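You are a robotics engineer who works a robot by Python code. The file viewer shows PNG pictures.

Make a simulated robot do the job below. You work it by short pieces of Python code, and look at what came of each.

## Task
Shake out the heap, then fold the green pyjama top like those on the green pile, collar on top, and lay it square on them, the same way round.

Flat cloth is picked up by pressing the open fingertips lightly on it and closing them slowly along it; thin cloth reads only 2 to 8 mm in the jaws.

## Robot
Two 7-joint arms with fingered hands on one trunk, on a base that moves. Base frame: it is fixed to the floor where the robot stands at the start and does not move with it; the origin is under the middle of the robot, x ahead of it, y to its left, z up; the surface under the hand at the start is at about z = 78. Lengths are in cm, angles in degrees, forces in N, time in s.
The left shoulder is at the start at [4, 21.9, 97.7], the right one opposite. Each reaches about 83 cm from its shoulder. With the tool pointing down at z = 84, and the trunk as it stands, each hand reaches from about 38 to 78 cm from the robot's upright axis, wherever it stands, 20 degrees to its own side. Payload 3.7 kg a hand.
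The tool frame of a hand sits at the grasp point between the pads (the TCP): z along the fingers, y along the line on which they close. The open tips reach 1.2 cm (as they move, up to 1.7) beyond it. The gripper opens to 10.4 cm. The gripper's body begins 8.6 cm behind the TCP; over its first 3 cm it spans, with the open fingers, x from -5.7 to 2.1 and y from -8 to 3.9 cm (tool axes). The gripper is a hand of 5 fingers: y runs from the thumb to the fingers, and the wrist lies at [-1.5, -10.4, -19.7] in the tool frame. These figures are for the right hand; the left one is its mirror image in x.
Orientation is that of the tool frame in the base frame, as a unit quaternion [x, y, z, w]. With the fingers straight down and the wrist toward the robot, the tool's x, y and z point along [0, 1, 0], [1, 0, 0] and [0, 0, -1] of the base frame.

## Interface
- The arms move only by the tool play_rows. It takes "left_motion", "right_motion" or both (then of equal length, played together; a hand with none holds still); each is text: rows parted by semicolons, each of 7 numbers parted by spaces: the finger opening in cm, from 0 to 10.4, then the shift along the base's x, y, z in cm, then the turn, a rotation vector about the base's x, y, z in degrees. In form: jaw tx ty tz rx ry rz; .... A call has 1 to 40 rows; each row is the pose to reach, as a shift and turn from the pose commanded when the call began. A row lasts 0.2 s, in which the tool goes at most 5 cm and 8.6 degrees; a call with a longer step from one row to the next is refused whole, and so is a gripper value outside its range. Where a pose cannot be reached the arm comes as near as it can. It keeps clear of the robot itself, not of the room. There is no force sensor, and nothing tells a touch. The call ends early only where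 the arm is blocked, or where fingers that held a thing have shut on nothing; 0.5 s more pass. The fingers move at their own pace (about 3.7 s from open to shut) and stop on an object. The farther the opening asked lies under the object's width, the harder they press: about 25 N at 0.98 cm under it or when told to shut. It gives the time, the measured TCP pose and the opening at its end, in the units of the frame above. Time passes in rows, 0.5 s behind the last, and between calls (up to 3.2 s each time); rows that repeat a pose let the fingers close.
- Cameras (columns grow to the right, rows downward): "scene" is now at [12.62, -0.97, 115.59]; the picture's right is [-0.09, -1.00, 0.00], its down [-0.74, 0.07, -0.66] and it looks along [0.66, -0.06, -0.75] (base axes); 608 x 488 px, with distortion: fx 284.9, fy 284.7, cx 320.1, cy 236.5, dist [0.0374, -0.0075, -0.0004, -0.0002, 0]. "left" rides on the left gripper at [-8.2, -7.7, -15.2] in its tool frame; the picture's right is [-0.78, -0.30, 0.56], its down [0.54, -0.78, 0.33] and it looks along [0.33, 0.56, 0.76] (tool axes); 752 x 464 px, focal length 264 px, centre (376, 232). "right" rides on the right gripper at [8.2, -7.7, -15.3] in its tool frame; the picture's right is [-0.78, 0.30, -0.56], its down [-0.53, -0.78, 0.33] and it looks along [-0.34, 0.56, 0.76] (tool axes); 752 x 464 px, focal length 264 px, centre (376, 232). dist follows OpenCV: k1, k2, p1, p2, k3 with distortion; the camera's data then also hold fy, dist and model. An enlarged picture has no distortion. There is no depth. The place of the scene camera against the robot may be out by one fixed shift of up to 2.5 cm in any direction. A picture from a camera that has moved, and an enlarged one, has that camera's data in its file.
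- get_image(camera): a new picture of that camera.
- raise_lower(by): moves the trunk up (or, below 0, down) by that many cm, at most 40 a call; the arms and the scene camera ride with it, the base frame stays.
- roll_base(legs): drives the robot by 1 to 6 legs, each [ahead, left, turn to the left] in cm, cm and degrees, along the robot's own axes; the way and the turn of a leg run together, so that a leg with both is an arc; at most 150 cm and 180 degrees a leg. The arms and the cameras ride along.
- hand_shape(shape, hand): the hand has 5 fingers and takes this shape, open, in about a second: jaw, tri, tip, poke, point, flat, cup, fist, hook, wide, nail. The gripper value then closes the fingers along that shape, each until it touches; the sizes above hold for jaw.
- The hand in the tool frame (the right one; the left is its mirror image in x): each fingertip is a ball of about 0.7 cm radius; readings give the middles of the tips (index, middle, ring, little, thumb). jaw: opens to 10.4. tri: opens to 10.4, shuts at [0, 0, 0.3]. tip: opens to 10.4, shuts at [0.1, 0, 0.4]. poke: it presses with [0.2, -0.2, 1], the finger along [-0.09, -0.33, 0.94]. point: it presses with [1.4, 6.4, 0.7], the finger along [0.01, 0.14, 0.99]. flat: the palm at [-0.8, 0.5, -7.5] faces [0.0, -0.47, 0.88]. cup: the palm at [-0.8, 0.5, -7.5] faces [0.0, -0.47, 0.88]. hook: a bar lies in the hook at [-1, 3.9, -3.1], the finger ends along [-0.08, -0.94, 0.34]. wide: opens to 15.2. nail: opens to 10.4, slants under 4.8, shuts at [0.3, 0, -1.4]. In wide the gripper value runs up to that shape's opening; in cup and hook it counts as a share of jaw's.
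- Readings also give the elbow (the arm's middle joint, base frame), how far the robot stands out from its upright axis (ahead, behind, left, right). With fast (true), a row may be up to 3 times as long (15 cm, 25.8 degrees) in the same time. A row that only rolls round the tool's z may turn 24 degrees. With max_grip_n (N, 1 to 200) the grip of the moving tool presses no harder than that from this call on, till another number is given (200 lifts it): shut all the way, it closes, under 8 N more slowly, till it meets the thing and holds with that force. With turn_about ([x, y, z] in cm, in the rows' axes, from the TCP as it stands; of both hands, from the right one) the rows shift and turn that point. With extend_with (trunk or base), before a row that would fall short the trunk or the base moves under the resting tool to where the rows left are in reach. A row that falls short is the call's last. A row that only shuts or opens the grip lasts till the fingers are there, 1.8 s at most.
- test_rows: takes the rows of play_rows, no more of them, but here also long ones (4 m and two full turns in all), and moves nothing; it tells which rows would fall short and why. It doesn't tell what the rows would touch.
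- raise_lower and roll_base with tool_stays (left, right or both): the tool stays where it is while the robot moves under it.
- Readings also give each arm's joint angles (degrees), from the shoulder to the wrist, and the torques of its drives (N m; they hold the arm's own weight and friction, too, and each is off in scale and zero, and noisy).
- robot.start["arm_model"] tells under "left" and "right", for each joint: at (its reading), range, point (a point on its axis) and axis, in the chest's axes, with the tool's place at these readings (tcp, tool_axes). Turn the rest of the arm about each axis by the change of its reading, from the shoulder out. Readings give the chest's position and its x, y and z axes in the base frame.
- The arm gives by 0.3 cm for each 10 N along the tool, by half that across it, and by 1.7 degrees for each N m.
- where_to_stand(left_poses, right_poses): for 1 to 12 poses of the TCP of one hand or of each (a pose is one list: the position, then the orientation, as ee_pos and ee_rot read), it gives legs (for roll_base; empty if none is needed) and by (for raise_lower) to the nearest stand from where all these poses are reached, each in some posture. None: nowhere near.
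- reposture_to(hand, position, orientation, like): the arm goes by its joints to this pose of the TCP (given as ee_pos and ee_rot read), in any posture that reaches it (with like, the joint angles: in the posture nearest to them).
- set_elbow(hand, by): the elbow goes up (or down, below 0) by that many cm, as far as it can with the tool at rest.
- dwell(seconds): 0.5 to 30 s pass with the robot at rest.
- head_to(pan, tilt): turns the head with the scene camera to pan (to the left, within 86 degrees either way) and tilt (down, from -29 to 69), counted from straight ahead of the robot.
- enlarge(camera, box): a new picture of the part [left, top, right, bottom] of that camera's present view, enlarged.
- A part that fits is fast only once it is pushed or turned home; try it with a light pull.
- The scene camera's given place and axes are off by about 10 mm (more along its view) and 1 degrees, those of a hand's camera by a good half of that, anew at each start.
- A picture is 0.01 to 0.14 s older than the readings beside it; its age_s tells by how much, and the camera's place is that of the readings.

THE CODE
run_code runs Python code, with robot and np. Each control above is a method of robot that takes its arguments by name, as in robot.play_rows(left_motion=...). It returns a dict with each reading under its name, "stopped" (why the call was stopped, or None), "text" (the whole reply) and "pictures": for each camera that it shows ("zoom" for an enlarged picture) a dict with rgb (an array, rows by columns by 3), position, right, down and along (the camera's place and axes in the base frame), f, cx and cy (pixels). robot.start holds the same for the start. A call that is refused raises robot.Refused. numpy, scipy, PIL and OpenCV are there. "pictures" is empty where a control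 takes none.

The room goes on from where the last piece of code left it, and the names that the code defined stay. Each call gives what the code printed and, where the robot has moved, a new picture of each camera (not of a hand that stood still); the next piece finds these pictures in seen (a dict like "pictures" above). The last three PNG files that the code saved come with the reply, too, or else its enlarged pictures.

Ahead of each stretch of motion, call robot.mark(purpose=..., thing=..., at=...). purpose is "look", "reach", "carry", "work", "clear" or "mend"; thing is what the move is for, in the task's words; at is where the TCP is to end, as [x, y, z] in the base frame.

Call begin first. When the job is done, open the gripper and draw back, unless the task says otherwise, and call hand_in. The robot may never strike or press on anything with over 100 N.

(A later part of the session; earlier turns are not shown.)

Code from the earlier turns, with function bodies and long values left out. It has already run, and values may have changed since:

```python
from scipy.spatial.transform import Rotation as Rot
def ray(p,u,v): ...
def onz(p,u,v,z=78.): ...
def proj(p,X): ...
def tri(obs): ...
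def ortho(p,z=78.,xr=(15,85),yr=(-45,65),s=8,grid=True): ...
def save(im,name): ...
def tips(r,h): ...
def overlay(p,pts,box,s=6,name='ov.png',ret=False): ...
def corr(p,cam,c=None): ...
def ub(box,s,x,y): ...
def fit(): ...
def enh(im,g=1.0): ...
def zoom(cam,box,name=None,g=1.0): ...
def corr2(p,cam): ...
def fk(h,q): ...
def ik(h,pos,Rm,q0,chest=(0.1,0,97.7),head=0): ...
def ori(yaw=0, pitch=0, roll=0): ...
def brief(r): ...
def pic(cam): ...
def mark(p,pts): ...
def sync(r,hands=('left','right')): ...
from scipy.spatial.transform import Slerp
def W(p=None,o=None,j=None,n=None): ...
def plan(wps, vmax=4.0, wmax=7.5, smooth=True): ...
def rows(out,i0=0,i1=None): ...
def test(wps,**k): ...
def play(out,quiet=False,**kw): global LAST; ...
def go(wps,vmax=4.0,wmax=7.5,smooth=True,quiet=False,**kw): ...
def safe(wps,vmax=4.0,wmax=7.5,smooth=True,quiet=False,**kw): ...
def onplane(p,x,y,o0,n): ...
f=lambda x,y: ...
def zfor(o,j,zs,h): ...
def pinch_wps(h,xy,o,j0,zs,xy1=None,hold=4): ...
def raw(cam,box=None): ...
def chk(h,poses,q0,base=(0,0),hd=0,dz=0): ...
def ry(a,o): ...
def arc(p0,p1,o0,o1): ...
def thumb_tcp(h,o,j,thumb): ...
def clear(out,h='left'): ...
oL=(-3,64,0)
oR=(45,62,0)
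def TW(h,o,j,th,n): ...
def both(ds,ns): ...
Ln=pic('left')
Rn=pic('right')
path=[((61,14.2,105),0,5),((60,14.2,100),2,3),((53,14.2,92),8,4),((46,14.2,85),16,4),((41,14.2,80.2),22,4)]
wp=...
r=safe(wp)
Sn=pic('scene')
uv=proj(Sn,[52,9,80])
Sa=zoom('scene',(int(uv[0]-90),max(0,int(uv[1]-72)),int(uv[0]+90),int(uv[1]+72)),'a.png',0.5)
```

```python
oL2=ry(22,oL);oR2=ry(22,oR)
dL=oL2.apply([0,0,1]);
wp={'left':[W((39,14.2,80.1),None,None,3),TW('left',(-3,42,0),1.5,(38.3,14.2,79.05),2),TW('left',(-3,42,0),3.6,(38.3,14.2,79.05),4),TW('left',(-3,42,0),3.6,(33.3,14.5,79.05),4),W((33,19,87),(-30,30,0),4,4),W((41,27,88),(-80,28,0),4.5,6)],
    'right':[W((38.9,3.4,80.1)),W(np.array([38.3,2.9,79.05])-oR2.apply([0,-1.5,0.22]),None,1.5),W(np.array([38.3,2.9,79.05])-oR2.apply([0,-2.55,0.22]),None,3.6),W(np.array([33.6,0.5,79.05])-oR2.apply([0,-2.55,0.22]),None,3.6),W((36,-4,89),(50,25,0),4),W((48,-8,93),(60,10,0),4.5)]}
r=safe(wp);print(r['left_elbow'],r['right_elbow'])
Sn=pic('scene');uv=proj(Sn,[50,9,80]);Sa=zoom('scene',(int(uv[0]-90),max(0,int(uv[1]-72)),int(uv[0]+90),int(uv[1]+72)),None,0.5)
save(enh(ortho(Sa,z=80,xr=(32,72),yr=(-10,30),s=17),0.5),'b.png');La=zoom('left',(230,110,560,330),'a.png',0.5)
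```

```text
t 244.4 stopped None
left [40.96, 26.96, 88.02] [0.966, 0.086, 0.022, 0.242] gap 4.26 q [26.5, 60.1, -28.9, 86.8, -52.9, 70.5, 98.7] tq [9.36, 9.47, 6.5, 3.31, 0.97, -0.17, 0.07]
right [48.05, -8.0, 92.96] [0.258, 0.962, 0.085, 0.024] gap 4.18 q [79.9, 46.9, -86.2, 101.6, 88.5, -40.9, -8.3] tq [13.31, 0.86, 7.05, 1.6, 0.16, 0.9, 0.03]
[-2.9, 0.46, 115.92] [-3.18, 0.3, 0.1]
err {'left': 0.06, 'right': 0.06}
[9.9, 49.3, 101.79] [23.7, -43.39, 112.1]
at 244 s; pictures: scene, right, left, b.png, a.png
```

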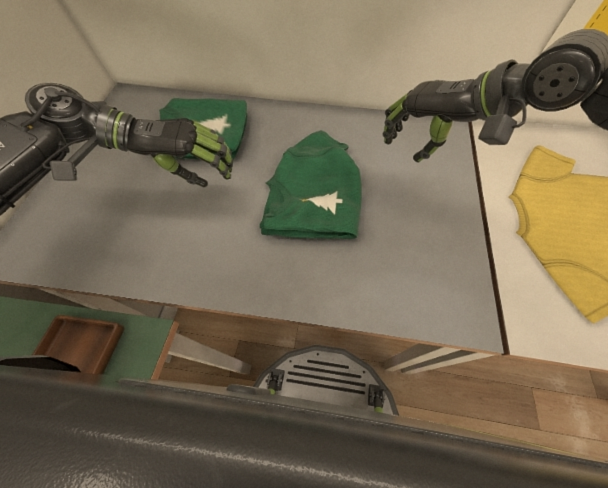

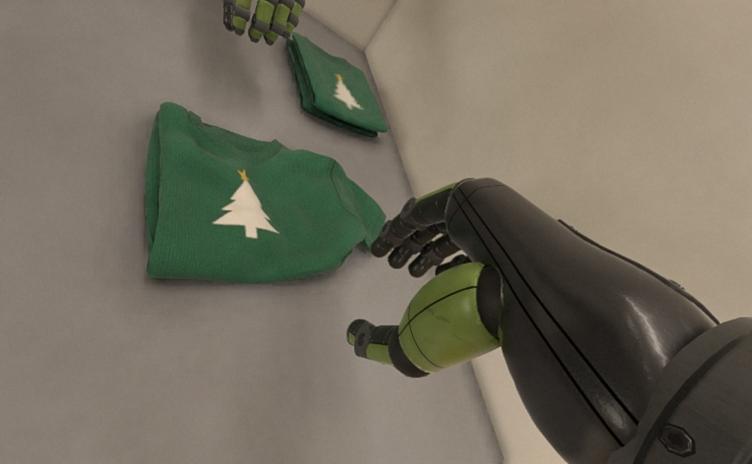

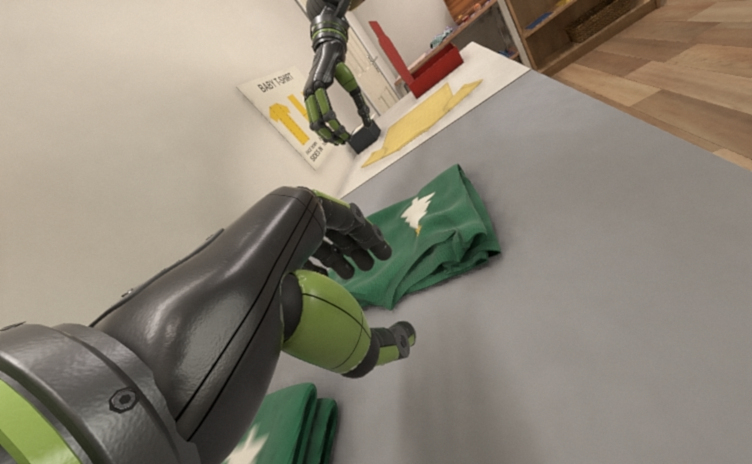

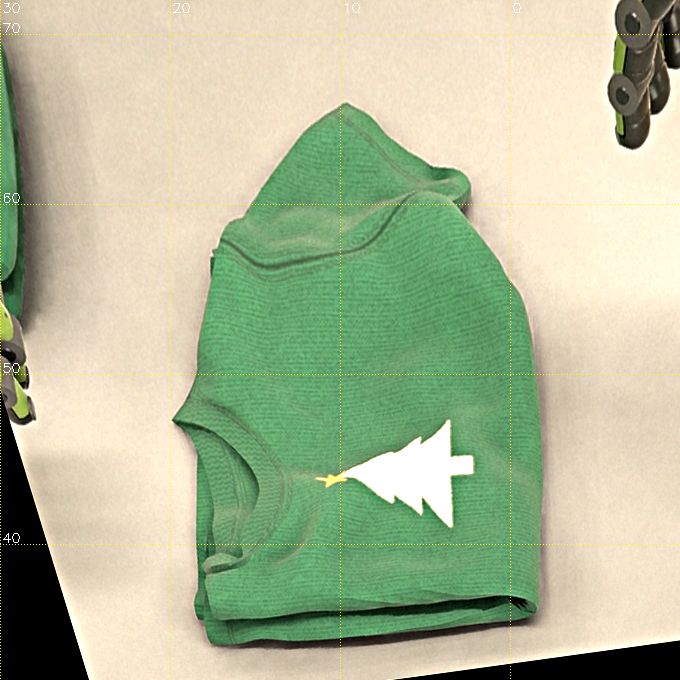

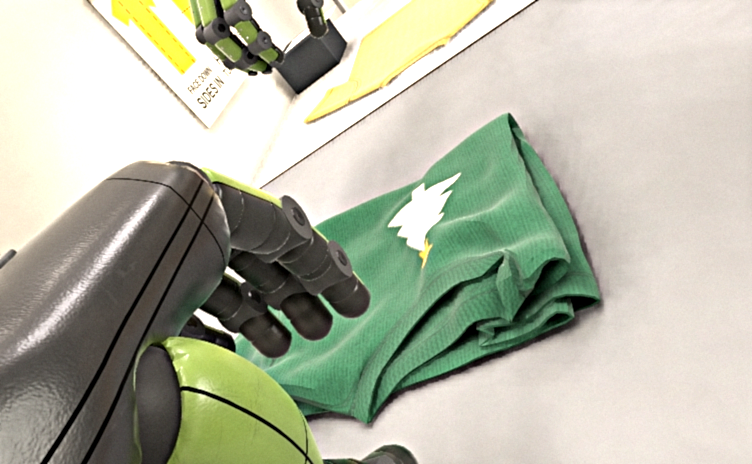

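```python
La=zoom('left',(385,215,515,315),'a.png',0.6);Sb=zoom('scene',(250,170,330,245),'b.png',0.6);Ra=zoom('right',(140,90,400,290),'c.png',0.6)
```

```text
at 244 s; pictures: a.png, b.png, c.png
```

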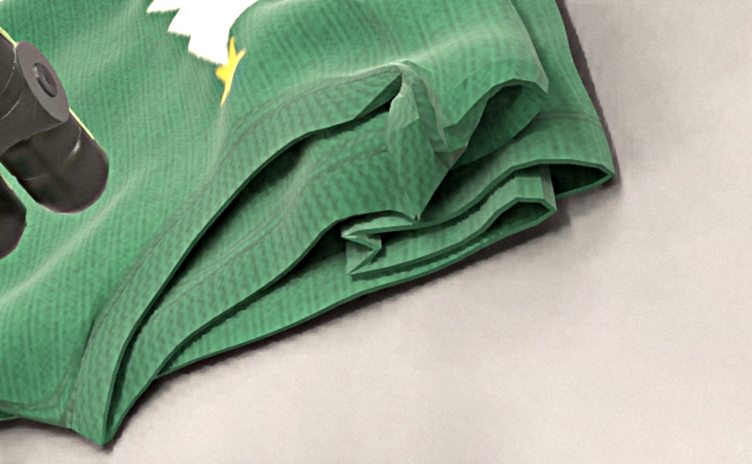

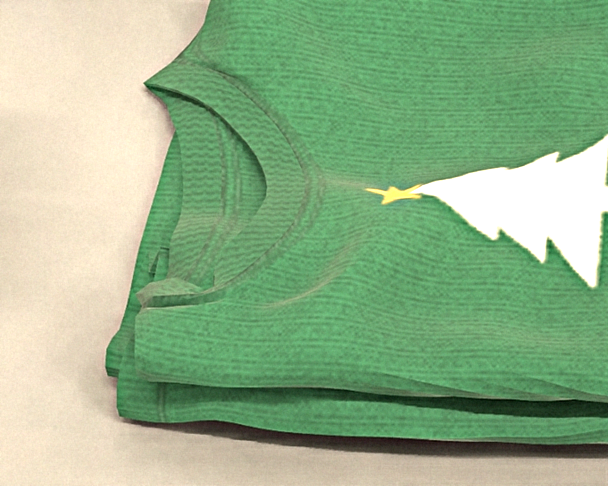

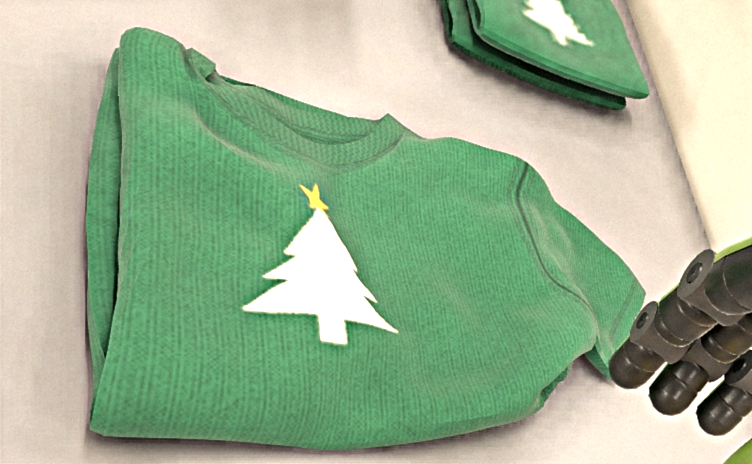

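```python
for n_,ob in [('crease',[(La,548,90),(Sb,137,378),(Ra,121,38)]),('hem',[(La,612,178),(Sb,118,417)]),('hem2',[(La,556,208),(Sb,107,374)]),('neckF',[(La,104,444),(Sb,145,83),(Ra,388,114)]),('neckNtip',[(La,416,218),(Sb,137,293)]),('star',[(La,232,70),(Sb,393,194),(Ra,314,197)])]:
    print(n_,tri(ob))
print(onz(La,403,64,82),onz(La,403,64,82.5),onz(Sb,203,296,82),onz(Sb,203,296,82.5))
save(enh(np.hstack([ortho(Ra,z=79.3,xr=(50,72),yr=(-2,24),s=22),ortho(Sa,z=79.3,xr=(50,72),yr=(-2,24),s=22)]),0.5),'a.png')
```

```text
crease (array([35.23, 16.85, 80.24]), [0.31, 0.47, 0.62])
hem (array([35.06, 18.1 , 78.51]), [0.14, 0.14])
hem2 (array([36.29, 18.71, 78.93]), [0.07, 0.07])
neckF (array([48.55, 20.12, 78.16]), [0.38, 0.36, 0.61])
neckNtip (array([39.04, 18.22, 79.71]), [0.1, 0.1])
star (array([43.52, 10.14, 80.14]), [0.4, 0.38, 0.63])
[37.95 15.82 82.  ] [37.73 16.52 82.5 ] [37.67 15.43 82.  ] [37.35 15.29 82.5 ]
at 244 s; pictures: a.png
```

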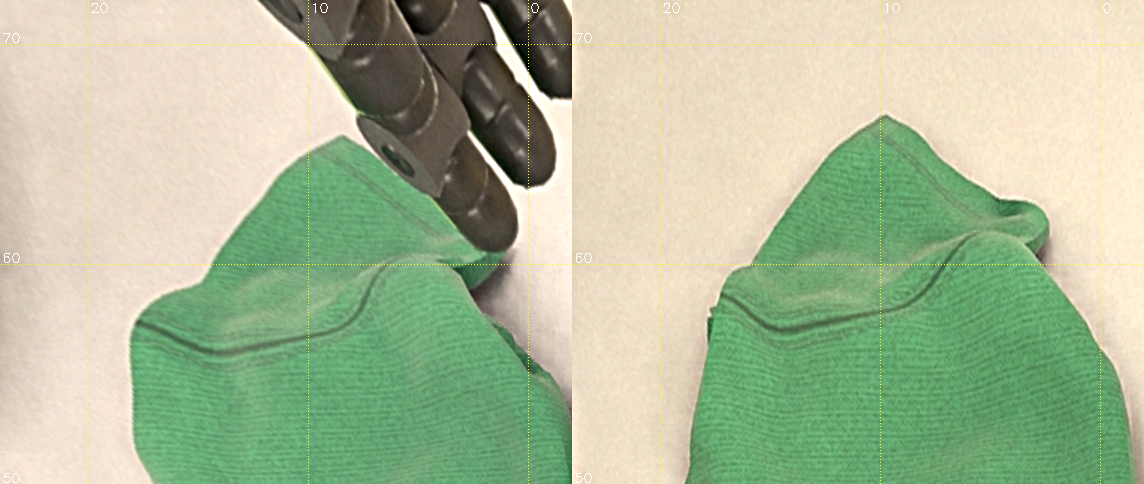

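```python
oL=(-72,24,0);oR=(22,30,0)
pre={'left':[W((50,25,89),(-76,26,0),4.5,3),W((56.2,19.5,85),oL,4.5,3)],
     'right':[W((38,4,91),(35,22,0),4.5,5),W((33.5,14.3,85.5),oR,4.5,1)]}
def arc2(p0,p1,z0,z1,H,o0,o1):
    p0=np.array(p0,float);p1=np.array(p1,float);out=[]
    S=Slerp([0,1],Rot.concatenate([Rot.from_matrix(ori(*o0)),Rot.from_matrix(ori(*o1))]))
    for f,hh,n in [(0.02,0.14,2),(0.1,0.42,2),(0.26,0.77,3),(0.45,1,3),(0.62,0.94,3),(0.79,0.6,3),(0.93,0.24,3),(1.0,0,3)]:
        out.append(W((*(p0+(p1-p0)*f),z0+(z1-z0)*f+H*hh),S(f),None,n))
    return out
AL=arc2((57,15),(57.5,-18),81,80.5,12.5,oL,(-55,18,0));AR=arc2((37.3,15.5),(37.3,-19),81,81,13,oR,(10,5,35))
o1=plan({'left':pre['left']+[W((57,15,81),oL)]+AL,'right':pre['right']+[W((37.3,15.5,81),oR)]+AR})
print(len(o1['left'][0]),robot.test_rows(**rows(o1,0,40))['text'][:700])
```

```text
33 every row is in reach
left fingertips at the last pose, as now bent (base frame): [[58.6, -20.7, 81.1], [60.0, -19.7, 81.1], [61.3, -18.8, 81.5], [62.5, -17.7, 82.7], [55.9, -15.8, 79.2]]
right fingertips at the last pose, as now bent (base frame): [[40.1, -17.9, 81.3], [40.3, -19.3, 80.3], [40.7, -20.9, 79.7], [41.1, -22.7, 79.8], [34.3, -19.2, 80.6]]
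at 244 s; pictures: scene
```

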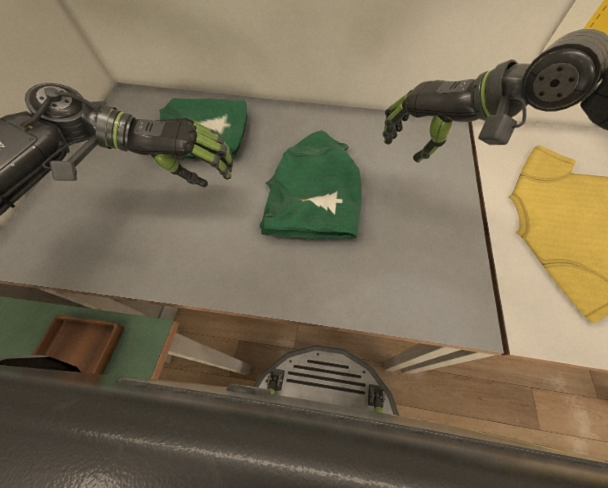

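```python
print(oL,oR)
print(pre)
print(AL)
print(AR)
p=pic('scene'); save(p['rgb'],'s.png')
```

```text
(-72, 24, 0) (22, 30, 0)
{'left': [{'p': (50, 25, 89), 'o': (-76, 26, 0), 'j': 4.5, 'n': 3}, {'p': (56.2, 19.5, 85), 'o': (-72, 24, 0), 'j': 4.5, 'n': 3}], 'right': [{'p': (38, 4, 91), 'o': (35, 22, 0), 'j': 4.5, 'n': 5}, {'p': (33.5, 14.3, 85.5), 'o': (22, 30, 0), 'j': 4.5, 'n': 1}]}
[{'p': (np.float64(57.01), np.float64(14.34), 82.74), 'o': Rotation.from_matrix(array([[ 0.95,  0.29,  0.13],
                            [ 0.31, -0.87, -0.38],
                            [-0.  ,  0.4 , -0.91]])), 'j': None, 'n': 2}, {'p': (np.float64(57.05), np.float64(11.7), 86.2), 'o': Rotation.from_matrix(array([[ 0.94,  0.31,  0.13],
                            [ 0.34, -0.86, -0.37],
                            [-0.  ,  0.4 , -0.92]])), 'j': None, 'n': 2}, {'p': (np.float64(57.13), np.float64(6.42), 90.495), 'o': Rotation.from_matrix(array([[ 0.92,  0.35,  0.14],
                            [ 0.38, -0.85, -0.35],
                            [-0.  ,  0.38, -0.92]])), 'j': None, 'n': 3}, {'p': (np.float64(57.225), np.float64(0.15000000000000036), 93.275), 'o': Rotation.from_matrix(array([[ 0.9 ,  0.4 ,  0.15],
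                            [ 0.43, -0.84, -0.33],
                            [-0.  ,  0.36, -0.93]])), 'j': None, 'n': 3}, {'p': (np.float64(57.31), np.float64(-5.460000000000001), 92.44), 'o': Rotation.from_matrix(array([[ 0.88,  0.45,  0.16],
                            [ 0.48, -0.82, -0.31],
                            [-0.  ,  0.35, -0.94]])), 'j': None, 'n': 3}, {'p': (np.float64(57.395), np.float64(-11.07), 88.105), 'o': Rotation.from_matrix(array([[ 0.85,  0.49,  0.17],
                            [ 0.52, -0.81, -0.28],
                            [-0.  ,  0.33, -0.94]])), 'j': None, 'n': 3}, {'p': (np.float64(57.465), np.float64(-15.690000000000001), 83.535), 'o': Rotation.from_matrix(array([[ 0.83,  0.53,  0.18],
                            [ 0.56, -0.79, -0.26],
                            [-0.  ,  0.32, -0.95]])), 'j': None, 'n': 3}, {'p': (np.float64(57.5), np.float64(-18.0), 80.5), 'o': Rotation.from_matrix(array([[ 0.82,  0.55,  0.18],
                            [ 0.57, -0.78, -0.25],
                            [ 0.  ,  0.31, -0.95]])), 'j': None, 'n': 3}]
[{'p': (np.float64(37.3), np.float64(14.81), 82.82), 'o': Rotation.from_matrix(array([[-0.37,  0.81,  0.45],
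                            [ 0.93,  0.32,  0.19],
                            [ 0.01,  0.49, -0.87]])), 'j': None, 'n': 2}, {'p': (np.float64(37.3), np.float64(12.05), 86.46), 'o': Rotation.from_matrix(array([[-0.37,  0.83,  0.41],
                            [ 0.93,  0.3 ,  0.22],
                            [ 0.06,  0.47, -0.88]])), 'j': None, 'n': 2}, {'p': (np.float64(37.3), np.float64(6.529999999999999), 91.01), 'o': Rotation.from_matrix(array([[-0.35,  0.88,  0.34],
                            [ 0.92,  0.26,  0.29],
                            [ 0.16,  0.41, -0.9 ]])), 'j': None, 'n': 3}, {'p': (np.float64(37.3), np.float64(-0.025000000000000355), 94.0), 'o': Rotation.from_matrix(array([[-0.31,  0.92,  0.24],
                            [ 0.91,  0.21,  0.36],
                            [ 0.28,  0.33, -0.9 ]])), 'j': None, 'n': 3}, {'p': (np.float64(37.3), np.float64(-5.890000000000001), 93.22), 'o': Rotation.from_matrix(array([[-0.27,  0.95,  0.16],
                            [ 0.89,  0.18,  0.43],
                            [ 0.38,  0.26, -0.89]])), 'j': None, 'n': 3}, {'p': (np.float64(37.3), np.float64(-11.755000000000003), 88.8), 'o': Rotation.from_matrix(array([[-0.22,  0.97,  0.08],
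                            [ 0.85,  0.15,  0.5 ],
                            [ 0.47,  0.18, -0.86]])), 'j': None, 'n': 3}, {'p': (np.float64(37.3), np.float64(-16.585), 84.12), 'o': Rotation.from_matrix(array([[-0.17,  0.99,  0.02],
                            [ 0.82,  0.13,  0.55],
                            [ 0.54,  0.11, -0.83]])), 'j': None, 'n': 3}, {'p': (np.float64(37.3), np.float64(-19.0), 81.0), 'o': Rotation.from_matrix(array([[-0.14,  0.99, -0.01],
                            [ 0.81,  0.12,  0.58],
                            [ 0.57,  0.07, -0.82]])), 'j': None, 'n': 3}]
at 244 s; pictures: s.png
```

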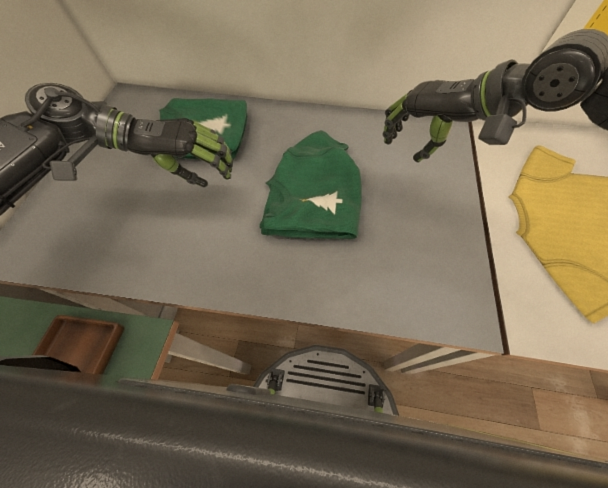

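```python
zs=zoom('scene',[235,115,385,255],'zs.png')
pl=pic('left'); pr=pic('right')
save(enh(pl['rgb']),'l.png'); save(enh(pr['rgb']),'r.png')
```

```text
at 244 s; pictures: zs.png, l.png, r.png
```

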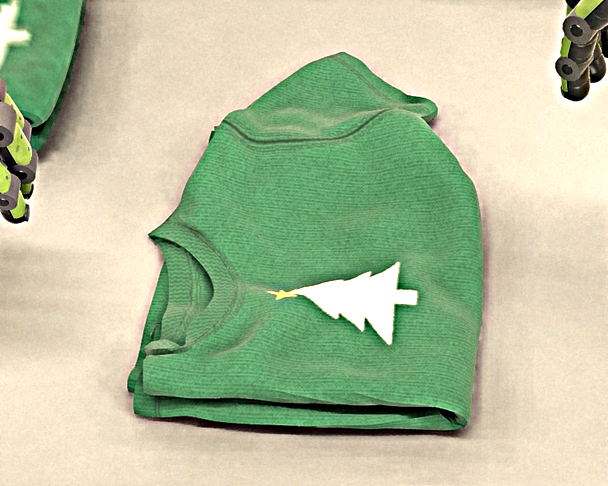

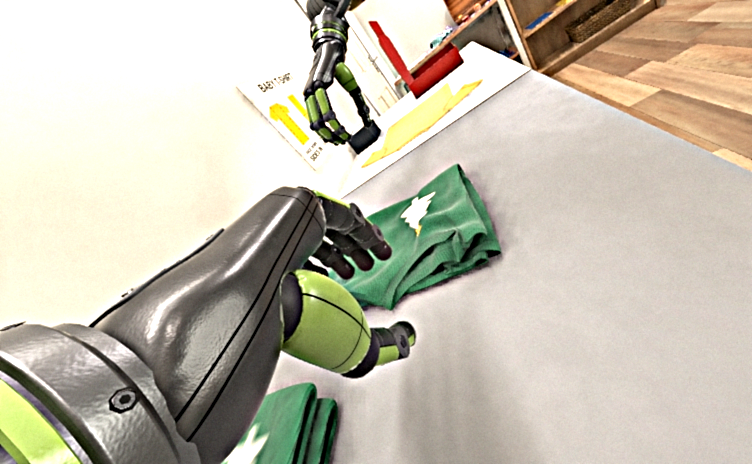

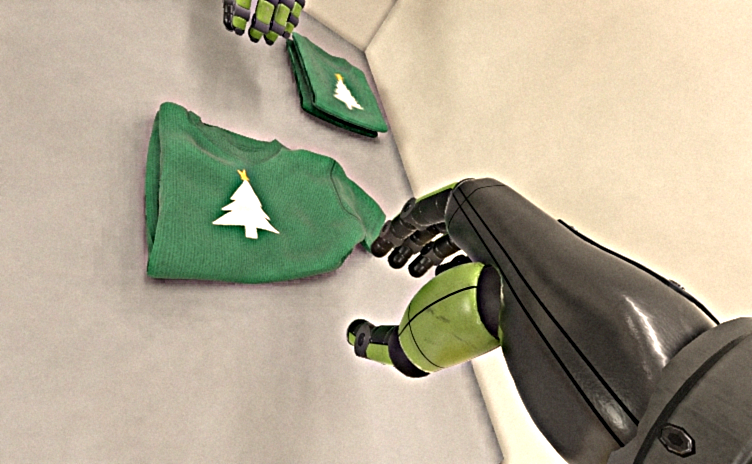

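```python
robot.mark(purpose='mend',thing='green pyjama top (re-open the half fold, far side fell open)',at=[56.2,19.5,85])
r=safe(pre)
print(tips(r,'left').round(1)); print(tips(r,'right').round(1))
pl=pic('left'); pr=pic('right'); ps=pic('scene')
zl=zoom('left',[300,180,560,400],'zl.png'); zr=zoom('right',[190,180,450,400],'zr.png')
zs=zoom('scene',[225,115,385,265],'zs.png')
```

```text
t 246.7 stopped None
left [56.18, 19.46, 85.03] [0.966, 0.152, 0.03, 0.205] gap 4.26 q [51.4, 34.6, -41.9, 56.4, -70.2, 67.5, 103.6] tq [15.44, 4.11, 5.46, 4.32, 0.87, -0.24, 0.0]
right [33.51, 14.34, 85.52] [0.54, 0.801, 0.214, 0.146] gap 4.18 q [45.8, 5.2, -94.7, 114.7, -20.5, -89.7, 78.4] tq [9.8, -3.66, 4.15, 4.94, -1.12, 0.31, -0.01]
[-2.84, 0.57, 115.77] [-3.18, 0.3, 0.1]
err {'left': 0.05, 'right': 0.05}
[[56.4 16.6 85.9]
 [58.1 17.1 85.9]
 [59.6 17.7 86.3]
 [61.  18.5 87.4]
 [55.4 21.9 83.4]]
[[35.7 15.9 86.6]
 [36.5 14.3 86.6]
 [37.  12.6 87. ]
 [37.1 11.1 88.2]
 [31.2 13.4 83.7]]
at 247 s; pictures: scene, right, left, zl.png, zr.png, zs.png
```

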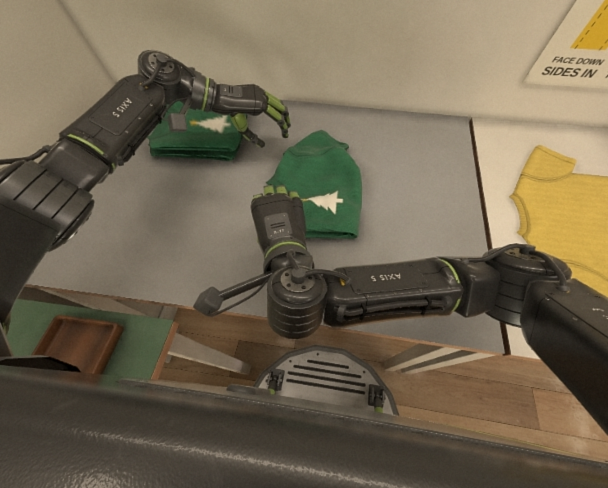

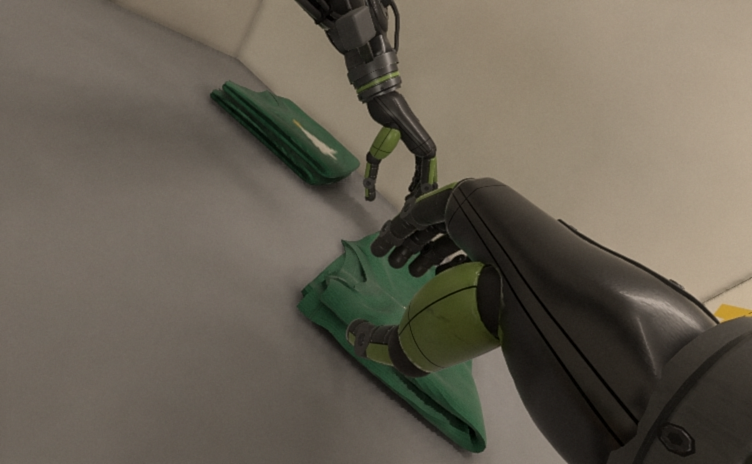

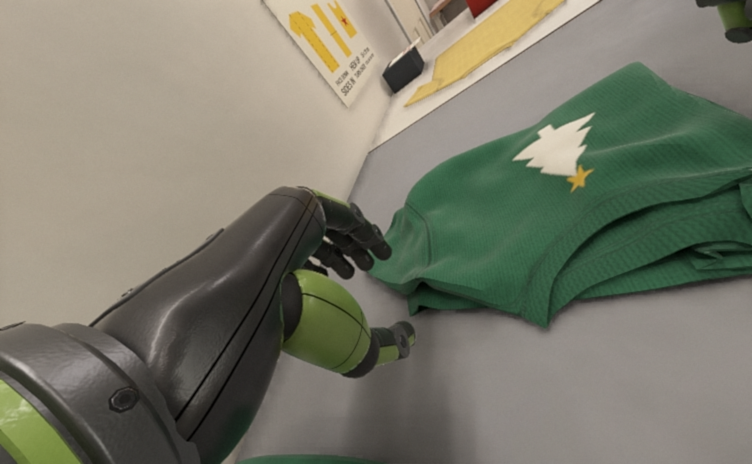

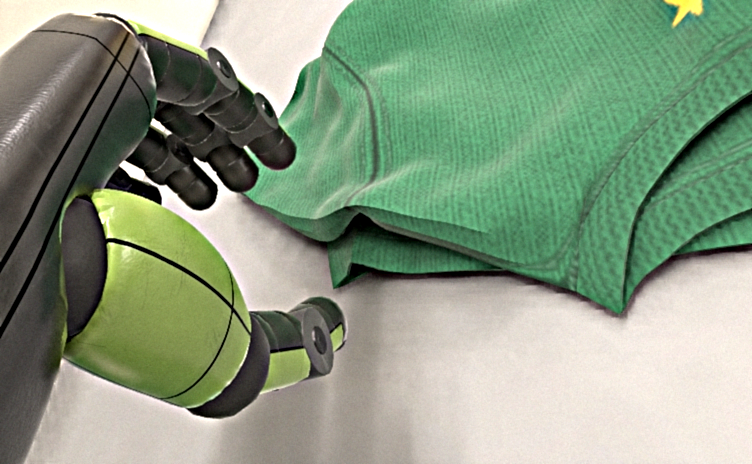

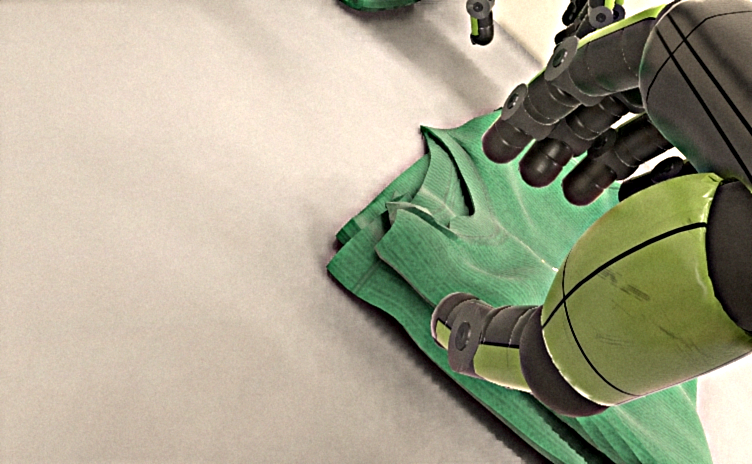

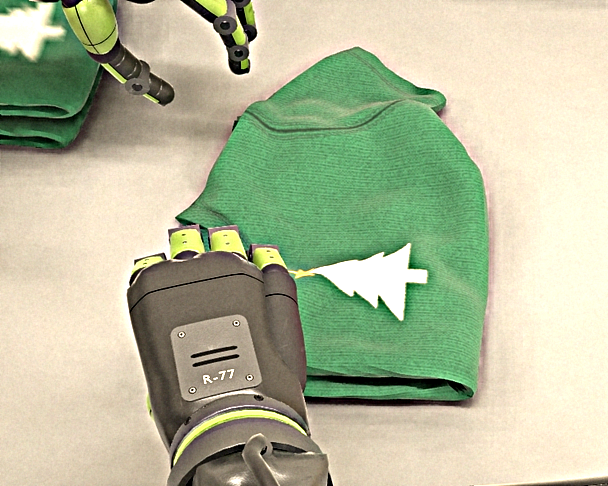

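```python
print('junction',tri([(zl,355,208),(zs,246,112)]))
print('hem corner',tri([(zl,337,288),(zs,233,128)]))
print('neck tip',tri([(zl,621,315),(zs,177,217)]))
print('neck tip r',tri([(zl,621,315),(zr,421,127)]))
for uv in [(337,288),(370,270),(400,273),(500,270)]: print(uv,onz(zl,*uv,78.5).round(1),onz(zl,*uv,79).round(1))
for uv in [(400,232),(450,250),(500,268),(560,290)]: print('sh',uv,[onz(zl,*uv,z).round(1) for z in (79,79.6,80.2)])
for uv in [(377,245),(388,203),(328,268),(336,236),(430,305)]: print('r',uv,[onz(zr,*uv,z).round(1) for z in (78.6,79.4,80.5)])
zl2=zoom('left',[380,250,500,340],'zl.png'); zr2=zoom('right',[285,235,400,345],'zr.png')
zl3=zoom('left',[640,130,752,310],'zl3.png')
```

```text
junction (array([56.06, 16.47, 81.57]), [0.12, 0.12])
hem corner (array([58.25, 18.09, 78.38]), [0.43, 0.43])
neck tip (array([48.44, 20.32, 78.48]), [0.09, 0.09])
neck tip r (array([48.66, 19.65, 77.53]), [0.25, 0.25])
(337, 288) [58.7 17.9 78.5] [58.3 18.2 79. ]
(370, 270) [57.1 17.4 78.5] [56.8 17.7 79. ]
(400, 273) [55.7 17.8 78.5] [55.4 18.1 79. ]
(500, 270) [51.7 18.3 78.5] [51.5 18.6 79. ]
sh (400, 232) [array([55.5, 16.2, 79. ]), array([55.1, 16.7, 79.6]), array([54.7, 17.1, 80.2])]
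sh (450, 250) [array([53.3, 17.5, 79. ]), array([53. , 17.9, 79.6]), array([52.7, 18.3, 80.2])]
sh (500, 268) [array([51.5, 18.6, 79. ]), array([51.3, 18.9, 79.6]), array([51.1, 19.3, 80.2])]
sh (560, 290) [array([49.7, 19.7, 79. ]), array([49.6, 20. , 79.6]), array([49.4, 20.3, 80.2])]
r (377, 245) [array([36.7, 16.4, 78.6]), array([35.7, 16.4, 79.4]), array([34.4, 16.4, 80.5])]
r (388, 203) [array([39.4, 17.4, 78.6]), array([38.3, 17.3, 79.4]), array([36.8, 17.3, 80.5])]
r (328, 268) [array([33.9, 17.1, 78.6]), array([33. , 17.1, 79.4]), array([31.9, 17.1, 80.5])]
r (336, 236) [array([35.4, 17.8, 78.6]), array([34.5, 17.8, 79.4]), array([33.3, 17.7, 80.5])]
r (430, 305) [array([36.3, 13. , 78.6]), array([35.3, 13.2, 79.4]), array([34.1, 13.5, 80.5])]
at 247 s; pictures: zl.png, zr.png, zl3.png
```

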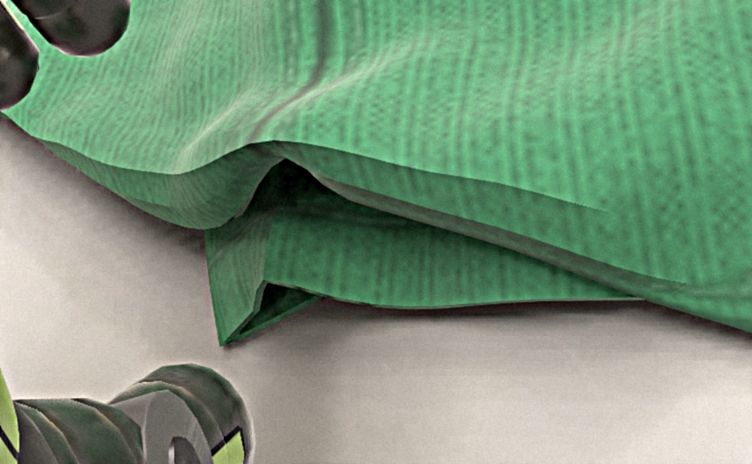

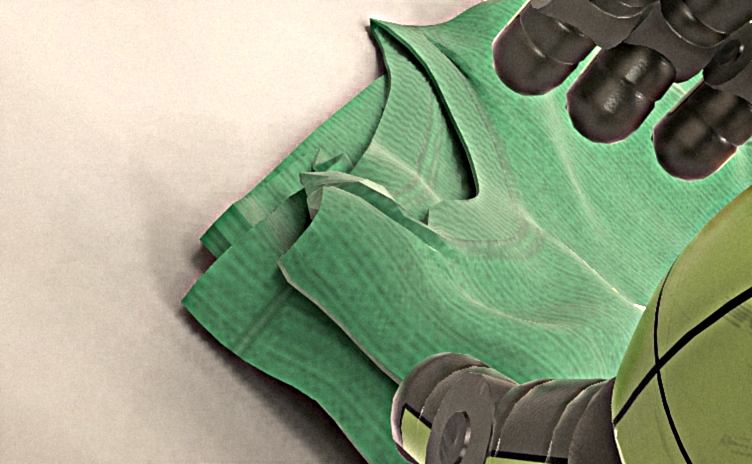

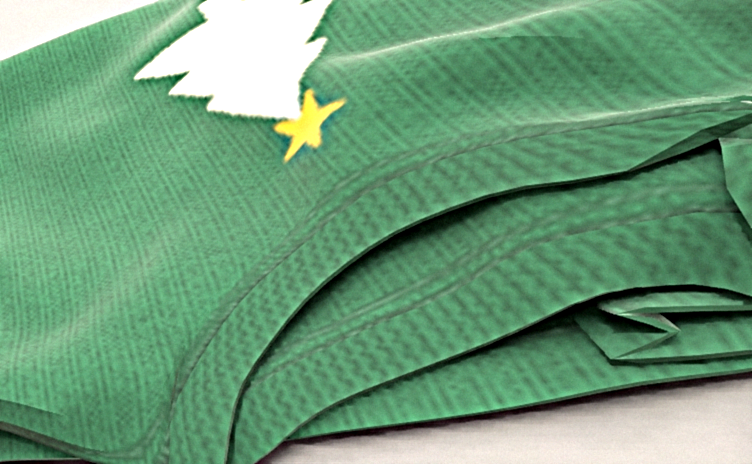

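```python
oR=(22,27,0)
wl=[TW('left',oL,4.0,(55.2,20.4,80.4),3),TW('left',oL,3.8,(55.7,18.4,79.9),2),TW('left',oL,3.4,(56.6,14.3,80.0),5)]
wr=[TW('right',oR,4.0,(32.4,13.0,80.5),3),TW('right',oR,3.8,(34.0,13.5,79.85),2),TW('right',oR,3.4,(37.0,14.4,79.9),5)]
robot.mark(purpose='mend',thing='green pyjama top (take both shoulders)',at=[float(x) for x in wl[-1]['p']])
r=safe({'left':wl,'right':wr},max_grip_n=8)
print(tips(r,'left').round(1)); print(tips(r,'right').round(1))
zl=zoom('left',[300,200,500,400],'zl.png'); zr=zoom('right',[250,200,450,400],'zr.png')
zs=zoom('scene',[225,115,385,265],'zs.png')
```

```text
t 249.6 stopped None
left [57.22, 12.22, 81.18] [0.966, 0.152, 0.031, 0.205] gap 3.42 q [51.0, 25.8, -45.3, 52.2, -73.1, 60.5, 102.9] tq [16.67, 2.0, 4.98, 4.55, 0.84, -0.18, 0.03]
right [38.86, 15.21, 81.25] [0.543, 0.807, 0.193, 0.132] gap 3.38 q [46.6, 5.2, -92.0, 101.8, -16.2, -77.1, 79.9] tq [10.8, -3.15, 5.03, 5.29, -1.1, 0.15, -0.05]
[-2.83, 0.49, 115.81] [-3.18, 0.3, 0.1]
err {'left': 0.06, 'right': 0.09}
[[57.4  9.8 81.8]
 [59.  10.4 81.8]
 [60.5 10.9 82.2]
 [61.8 11.5 83.4]
 [56.6 14.3 79.9]]
[[40.8 16.6 81.9]
 [41.4 15.2 82. ]
 [41.9 13.4 82.3]
 [42.2 11.9 83.6]
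 [36.9 14.4 79.8]]
at 250 s; pictures: scene, right, left, zl.png, zr.png, zs.png
```

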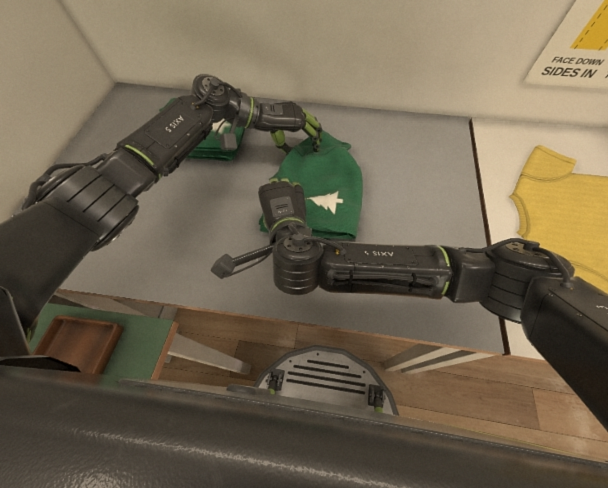

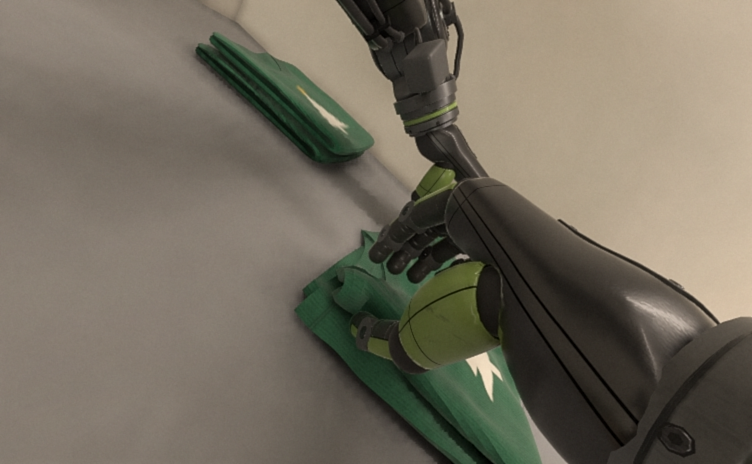

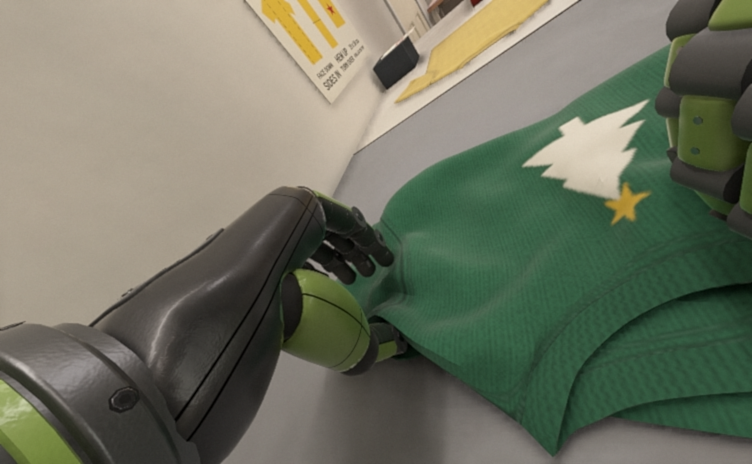

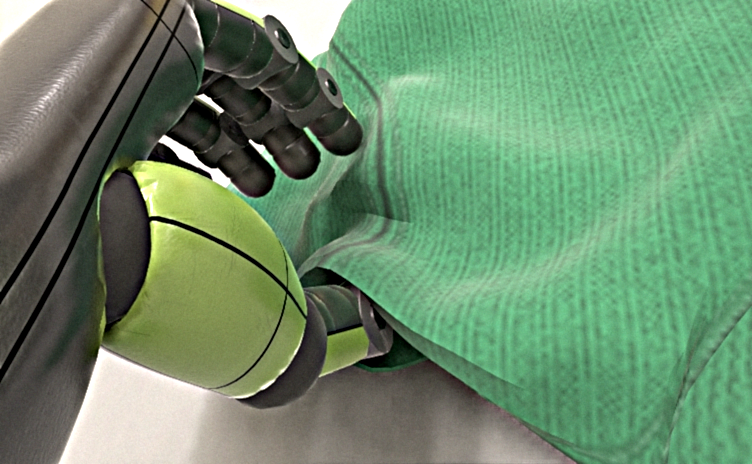

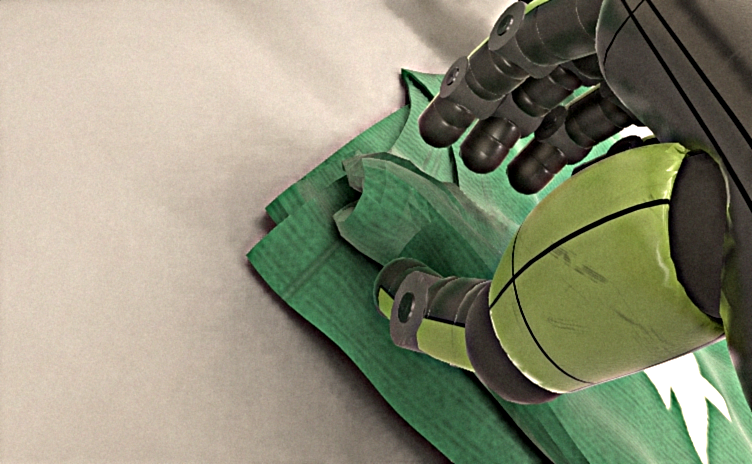

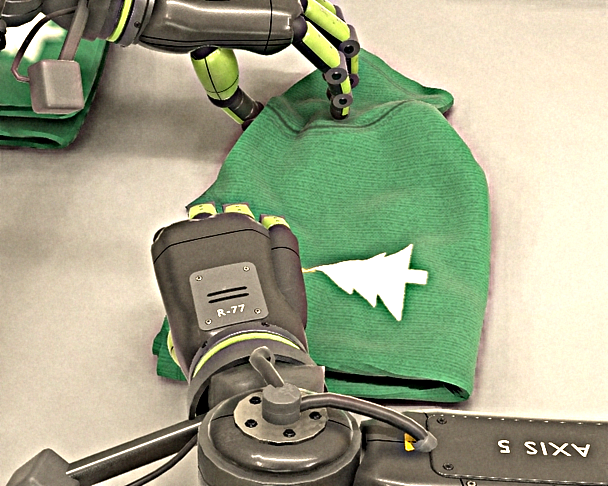

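```python
oR=(22,20,0)
wl=[TW('left',oL,1.4,(56.7,14.0,80.05),4),TW('left',oL,0.6,(56.7,14.0,80.05),1),W(j=0,n=1),W(n=4)]
wr=[TW('right',oR,1.4,(37.6,14.5,79.8),4),TW('right',oR,0.6,(37.7,14.5,79.8),1),W(j=0,n=1),W(n=4)]
pL=wl[1]['p']; pR=wr[1]['p']
wl.append(W(pL+[0,-1.5,4],None,None,4)); wr.append(W(pR+[-0.7,-1.5,4],None,None,4))
robot.mark(purpose='mend',thing='green pyjama top (take both shoulders)',at=[float(x) for x in wl[-1]['p']])
r=safe({'left':wl,'right':wr},max_grip_n=8)
print(tips(r,'left').round(1)); print(tips(r,'right').round(1))
zl=zoom('left',[280,200,600,460],'zl.png'); zr=zoom('right',[230,180,490,440],'zr.png')
zs=zoom('scene',[225,115,385,265],'zs.png')
```

```text
t 253.2 stopped None
left [56.97, 11.62, 84.69] [0.966, 0.152, 0.031, 0.205] gap 0.84 q [52.4, 28.3, -46.4, 59.0, -74.1, 60.0, 109.8] tq [16.12, 2.55, 5.86, 4.34, 0.91, -0.32, 0.0]
right [37.84, 13.33, 84.4] [0.551, 0.816, 0.145, 0.096] gap 0.72 q [49.8, 6.8, -87.0, 109.3, -3.8, -83.9, 73.7] tq [11.47, -3.54, 4.81, 5.22, -0.88, 0.39, 0.04]
[-2.86, 0.5, 115.9] [-3.18, 0.3, 0.1]
err {'left': 0.05, 'right': 0.04}
[[56.7 10.6 84.8]
 [58.3 11.  84.9]
 [59.6 12.  84.9]
 [61.  12.7 86.1]
 [56.7 12.  84.4]]
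[[38.6 14.2 84.4]
 [39.2 12.8 84.5]
 [39.5 10.9 84.6]
 [39.7  9.4 85.7]
 [37.1 13.  83.9]]
at 254 s; pictures: scene, right, left, zl.png, zr.png, zs.png
```

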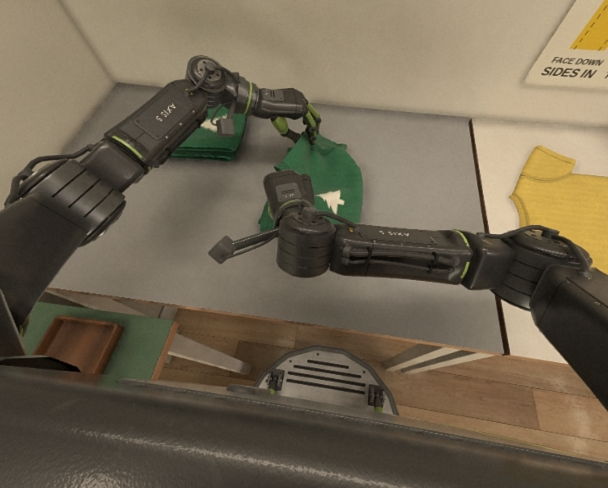

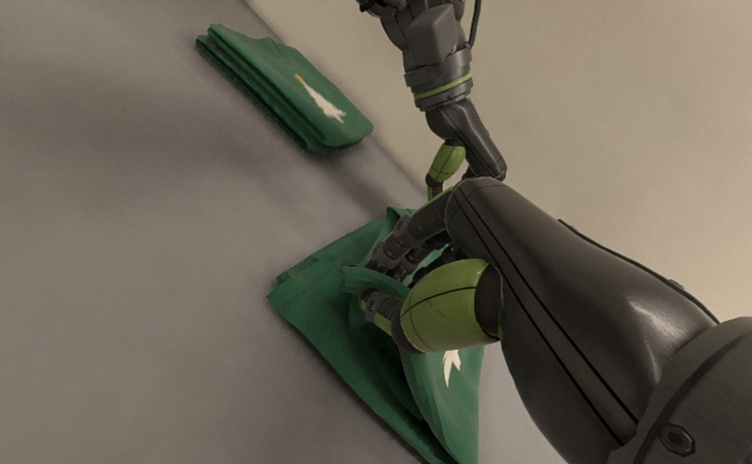

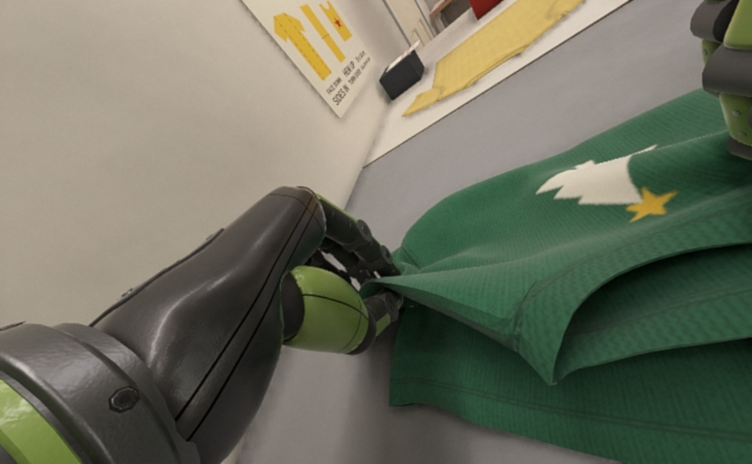

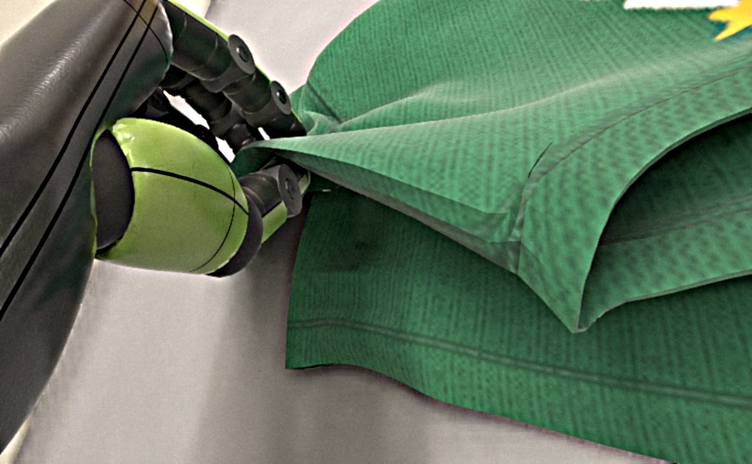

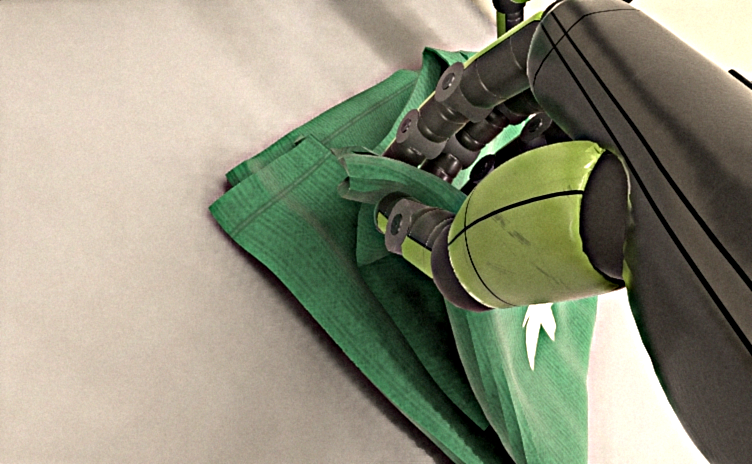

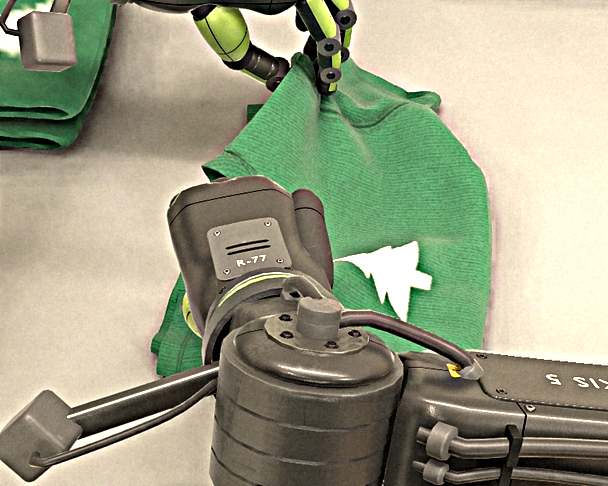

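```python
AL=arc2((57.0,14.3),(57.3,-18.0),80.8,80.4,12.5,(-72,24,0),(-56,18,0))[1:]
AR=arc2((37.4,14.8),(36.2,-19.2),80.8,81.0,13.0,(22,20,0),(10,5,35))[1:]
robot.mark(purpose='mend',thing='green pyjama top (open the half fold)',at=[57.3,-18,80.4])
r=safe({'left':AL,'right':AR},max_grip_n=8)
print(tips(r,'left').round(1)); print(tips(r,'right').round(1))
zs=zoom('scene',[225,100,465,290],'zs.png')
```

```text
t 257.9 stopped None
left [57.27, -18.2, 80.39] [0.945, 0.287, 0.046, 0.151] gap 0.84 q [63.0, -7.2, -77.5, 41.1, -103.9, 25.6, 161.2] tq [17.64, -1.63, 4.92, 3.13, -0.16, -1.36, 0.05]
right [36.24, -19.51, 81.07] [0.622, 0.721, 0.228, -0.203] gap 0.76 q [30.9, 74.8, -66.9, 119.1, 44.4, -15.3, 63.7] tq [6.04, 7.93, 4.14, 4.6, -0.05, 0.56, 0.04]
[-2.88, 0.08, 115.92] [-3.18, 0.3, 0.1]
err {'left': 0.2, 'right': 0.32}
[[ 57.3 -19.3  80.4]
 [ 58.8 -18.4  80.5]
 [ 59.7 -17.1  80.6]
 [ 60.9 -16.1  81.8]
 [ 56.9 -17.8  80.1]]
[[ 37.1 -18.7  81.1]
 [ 37.7 -19.9  80.1]
 [ 37.1 -21.7  79.6]
 [ 37.5 -23.6  79.6]
 [ 35.3 -19.6  80.8]]
at 258 s; pictures: scene, right, left, zs.png
```

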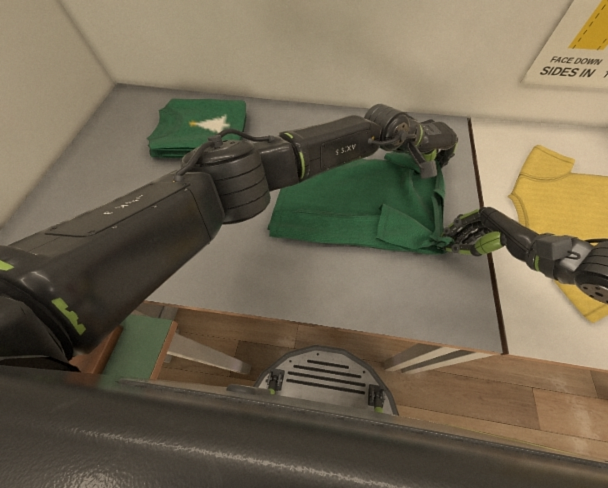

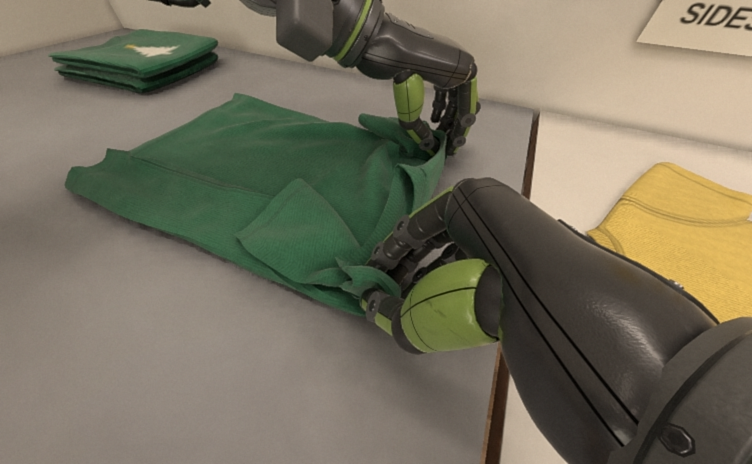

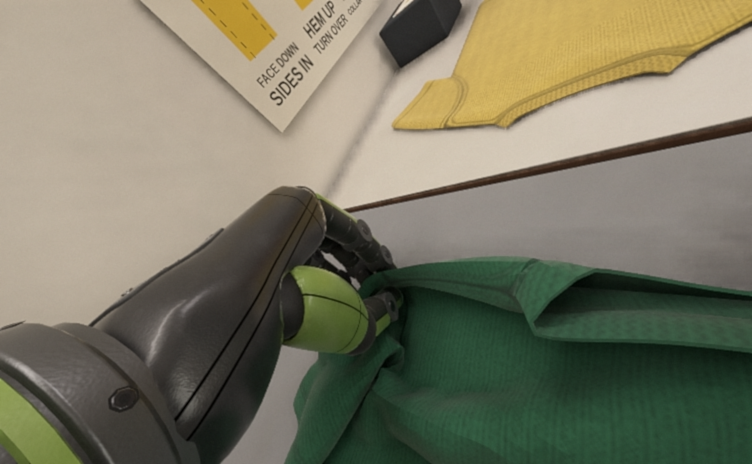

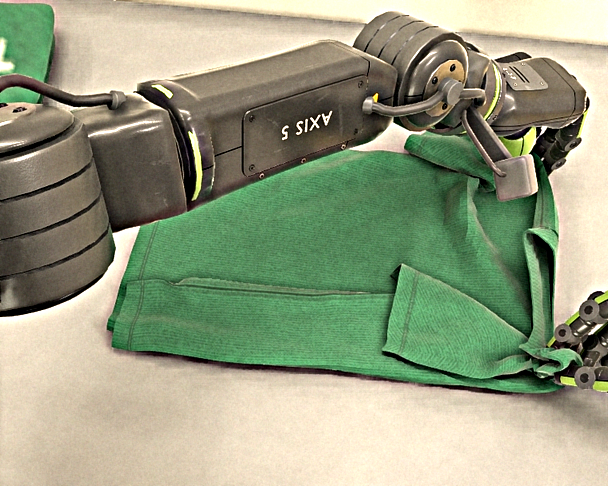

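```python
zr=zoom('right',[220,100,500,350],'zr.png')
zs=zoom('scene',[365,135,485,265],'zs.png')
pr=pic('right'); ps=pic('scene'); pl=pic('left')
print(onz(ps,268,235,78.6),onz(ps,444,253,78.6),onz(ps,380,247,78.6))
```

```text
[34.91 16.47 78.6 ] [ 35.63 -19.42  78.6 ] [35.25 -6.74 78.6 ]
at 258 s; pictures: zr.png, zs.png
```

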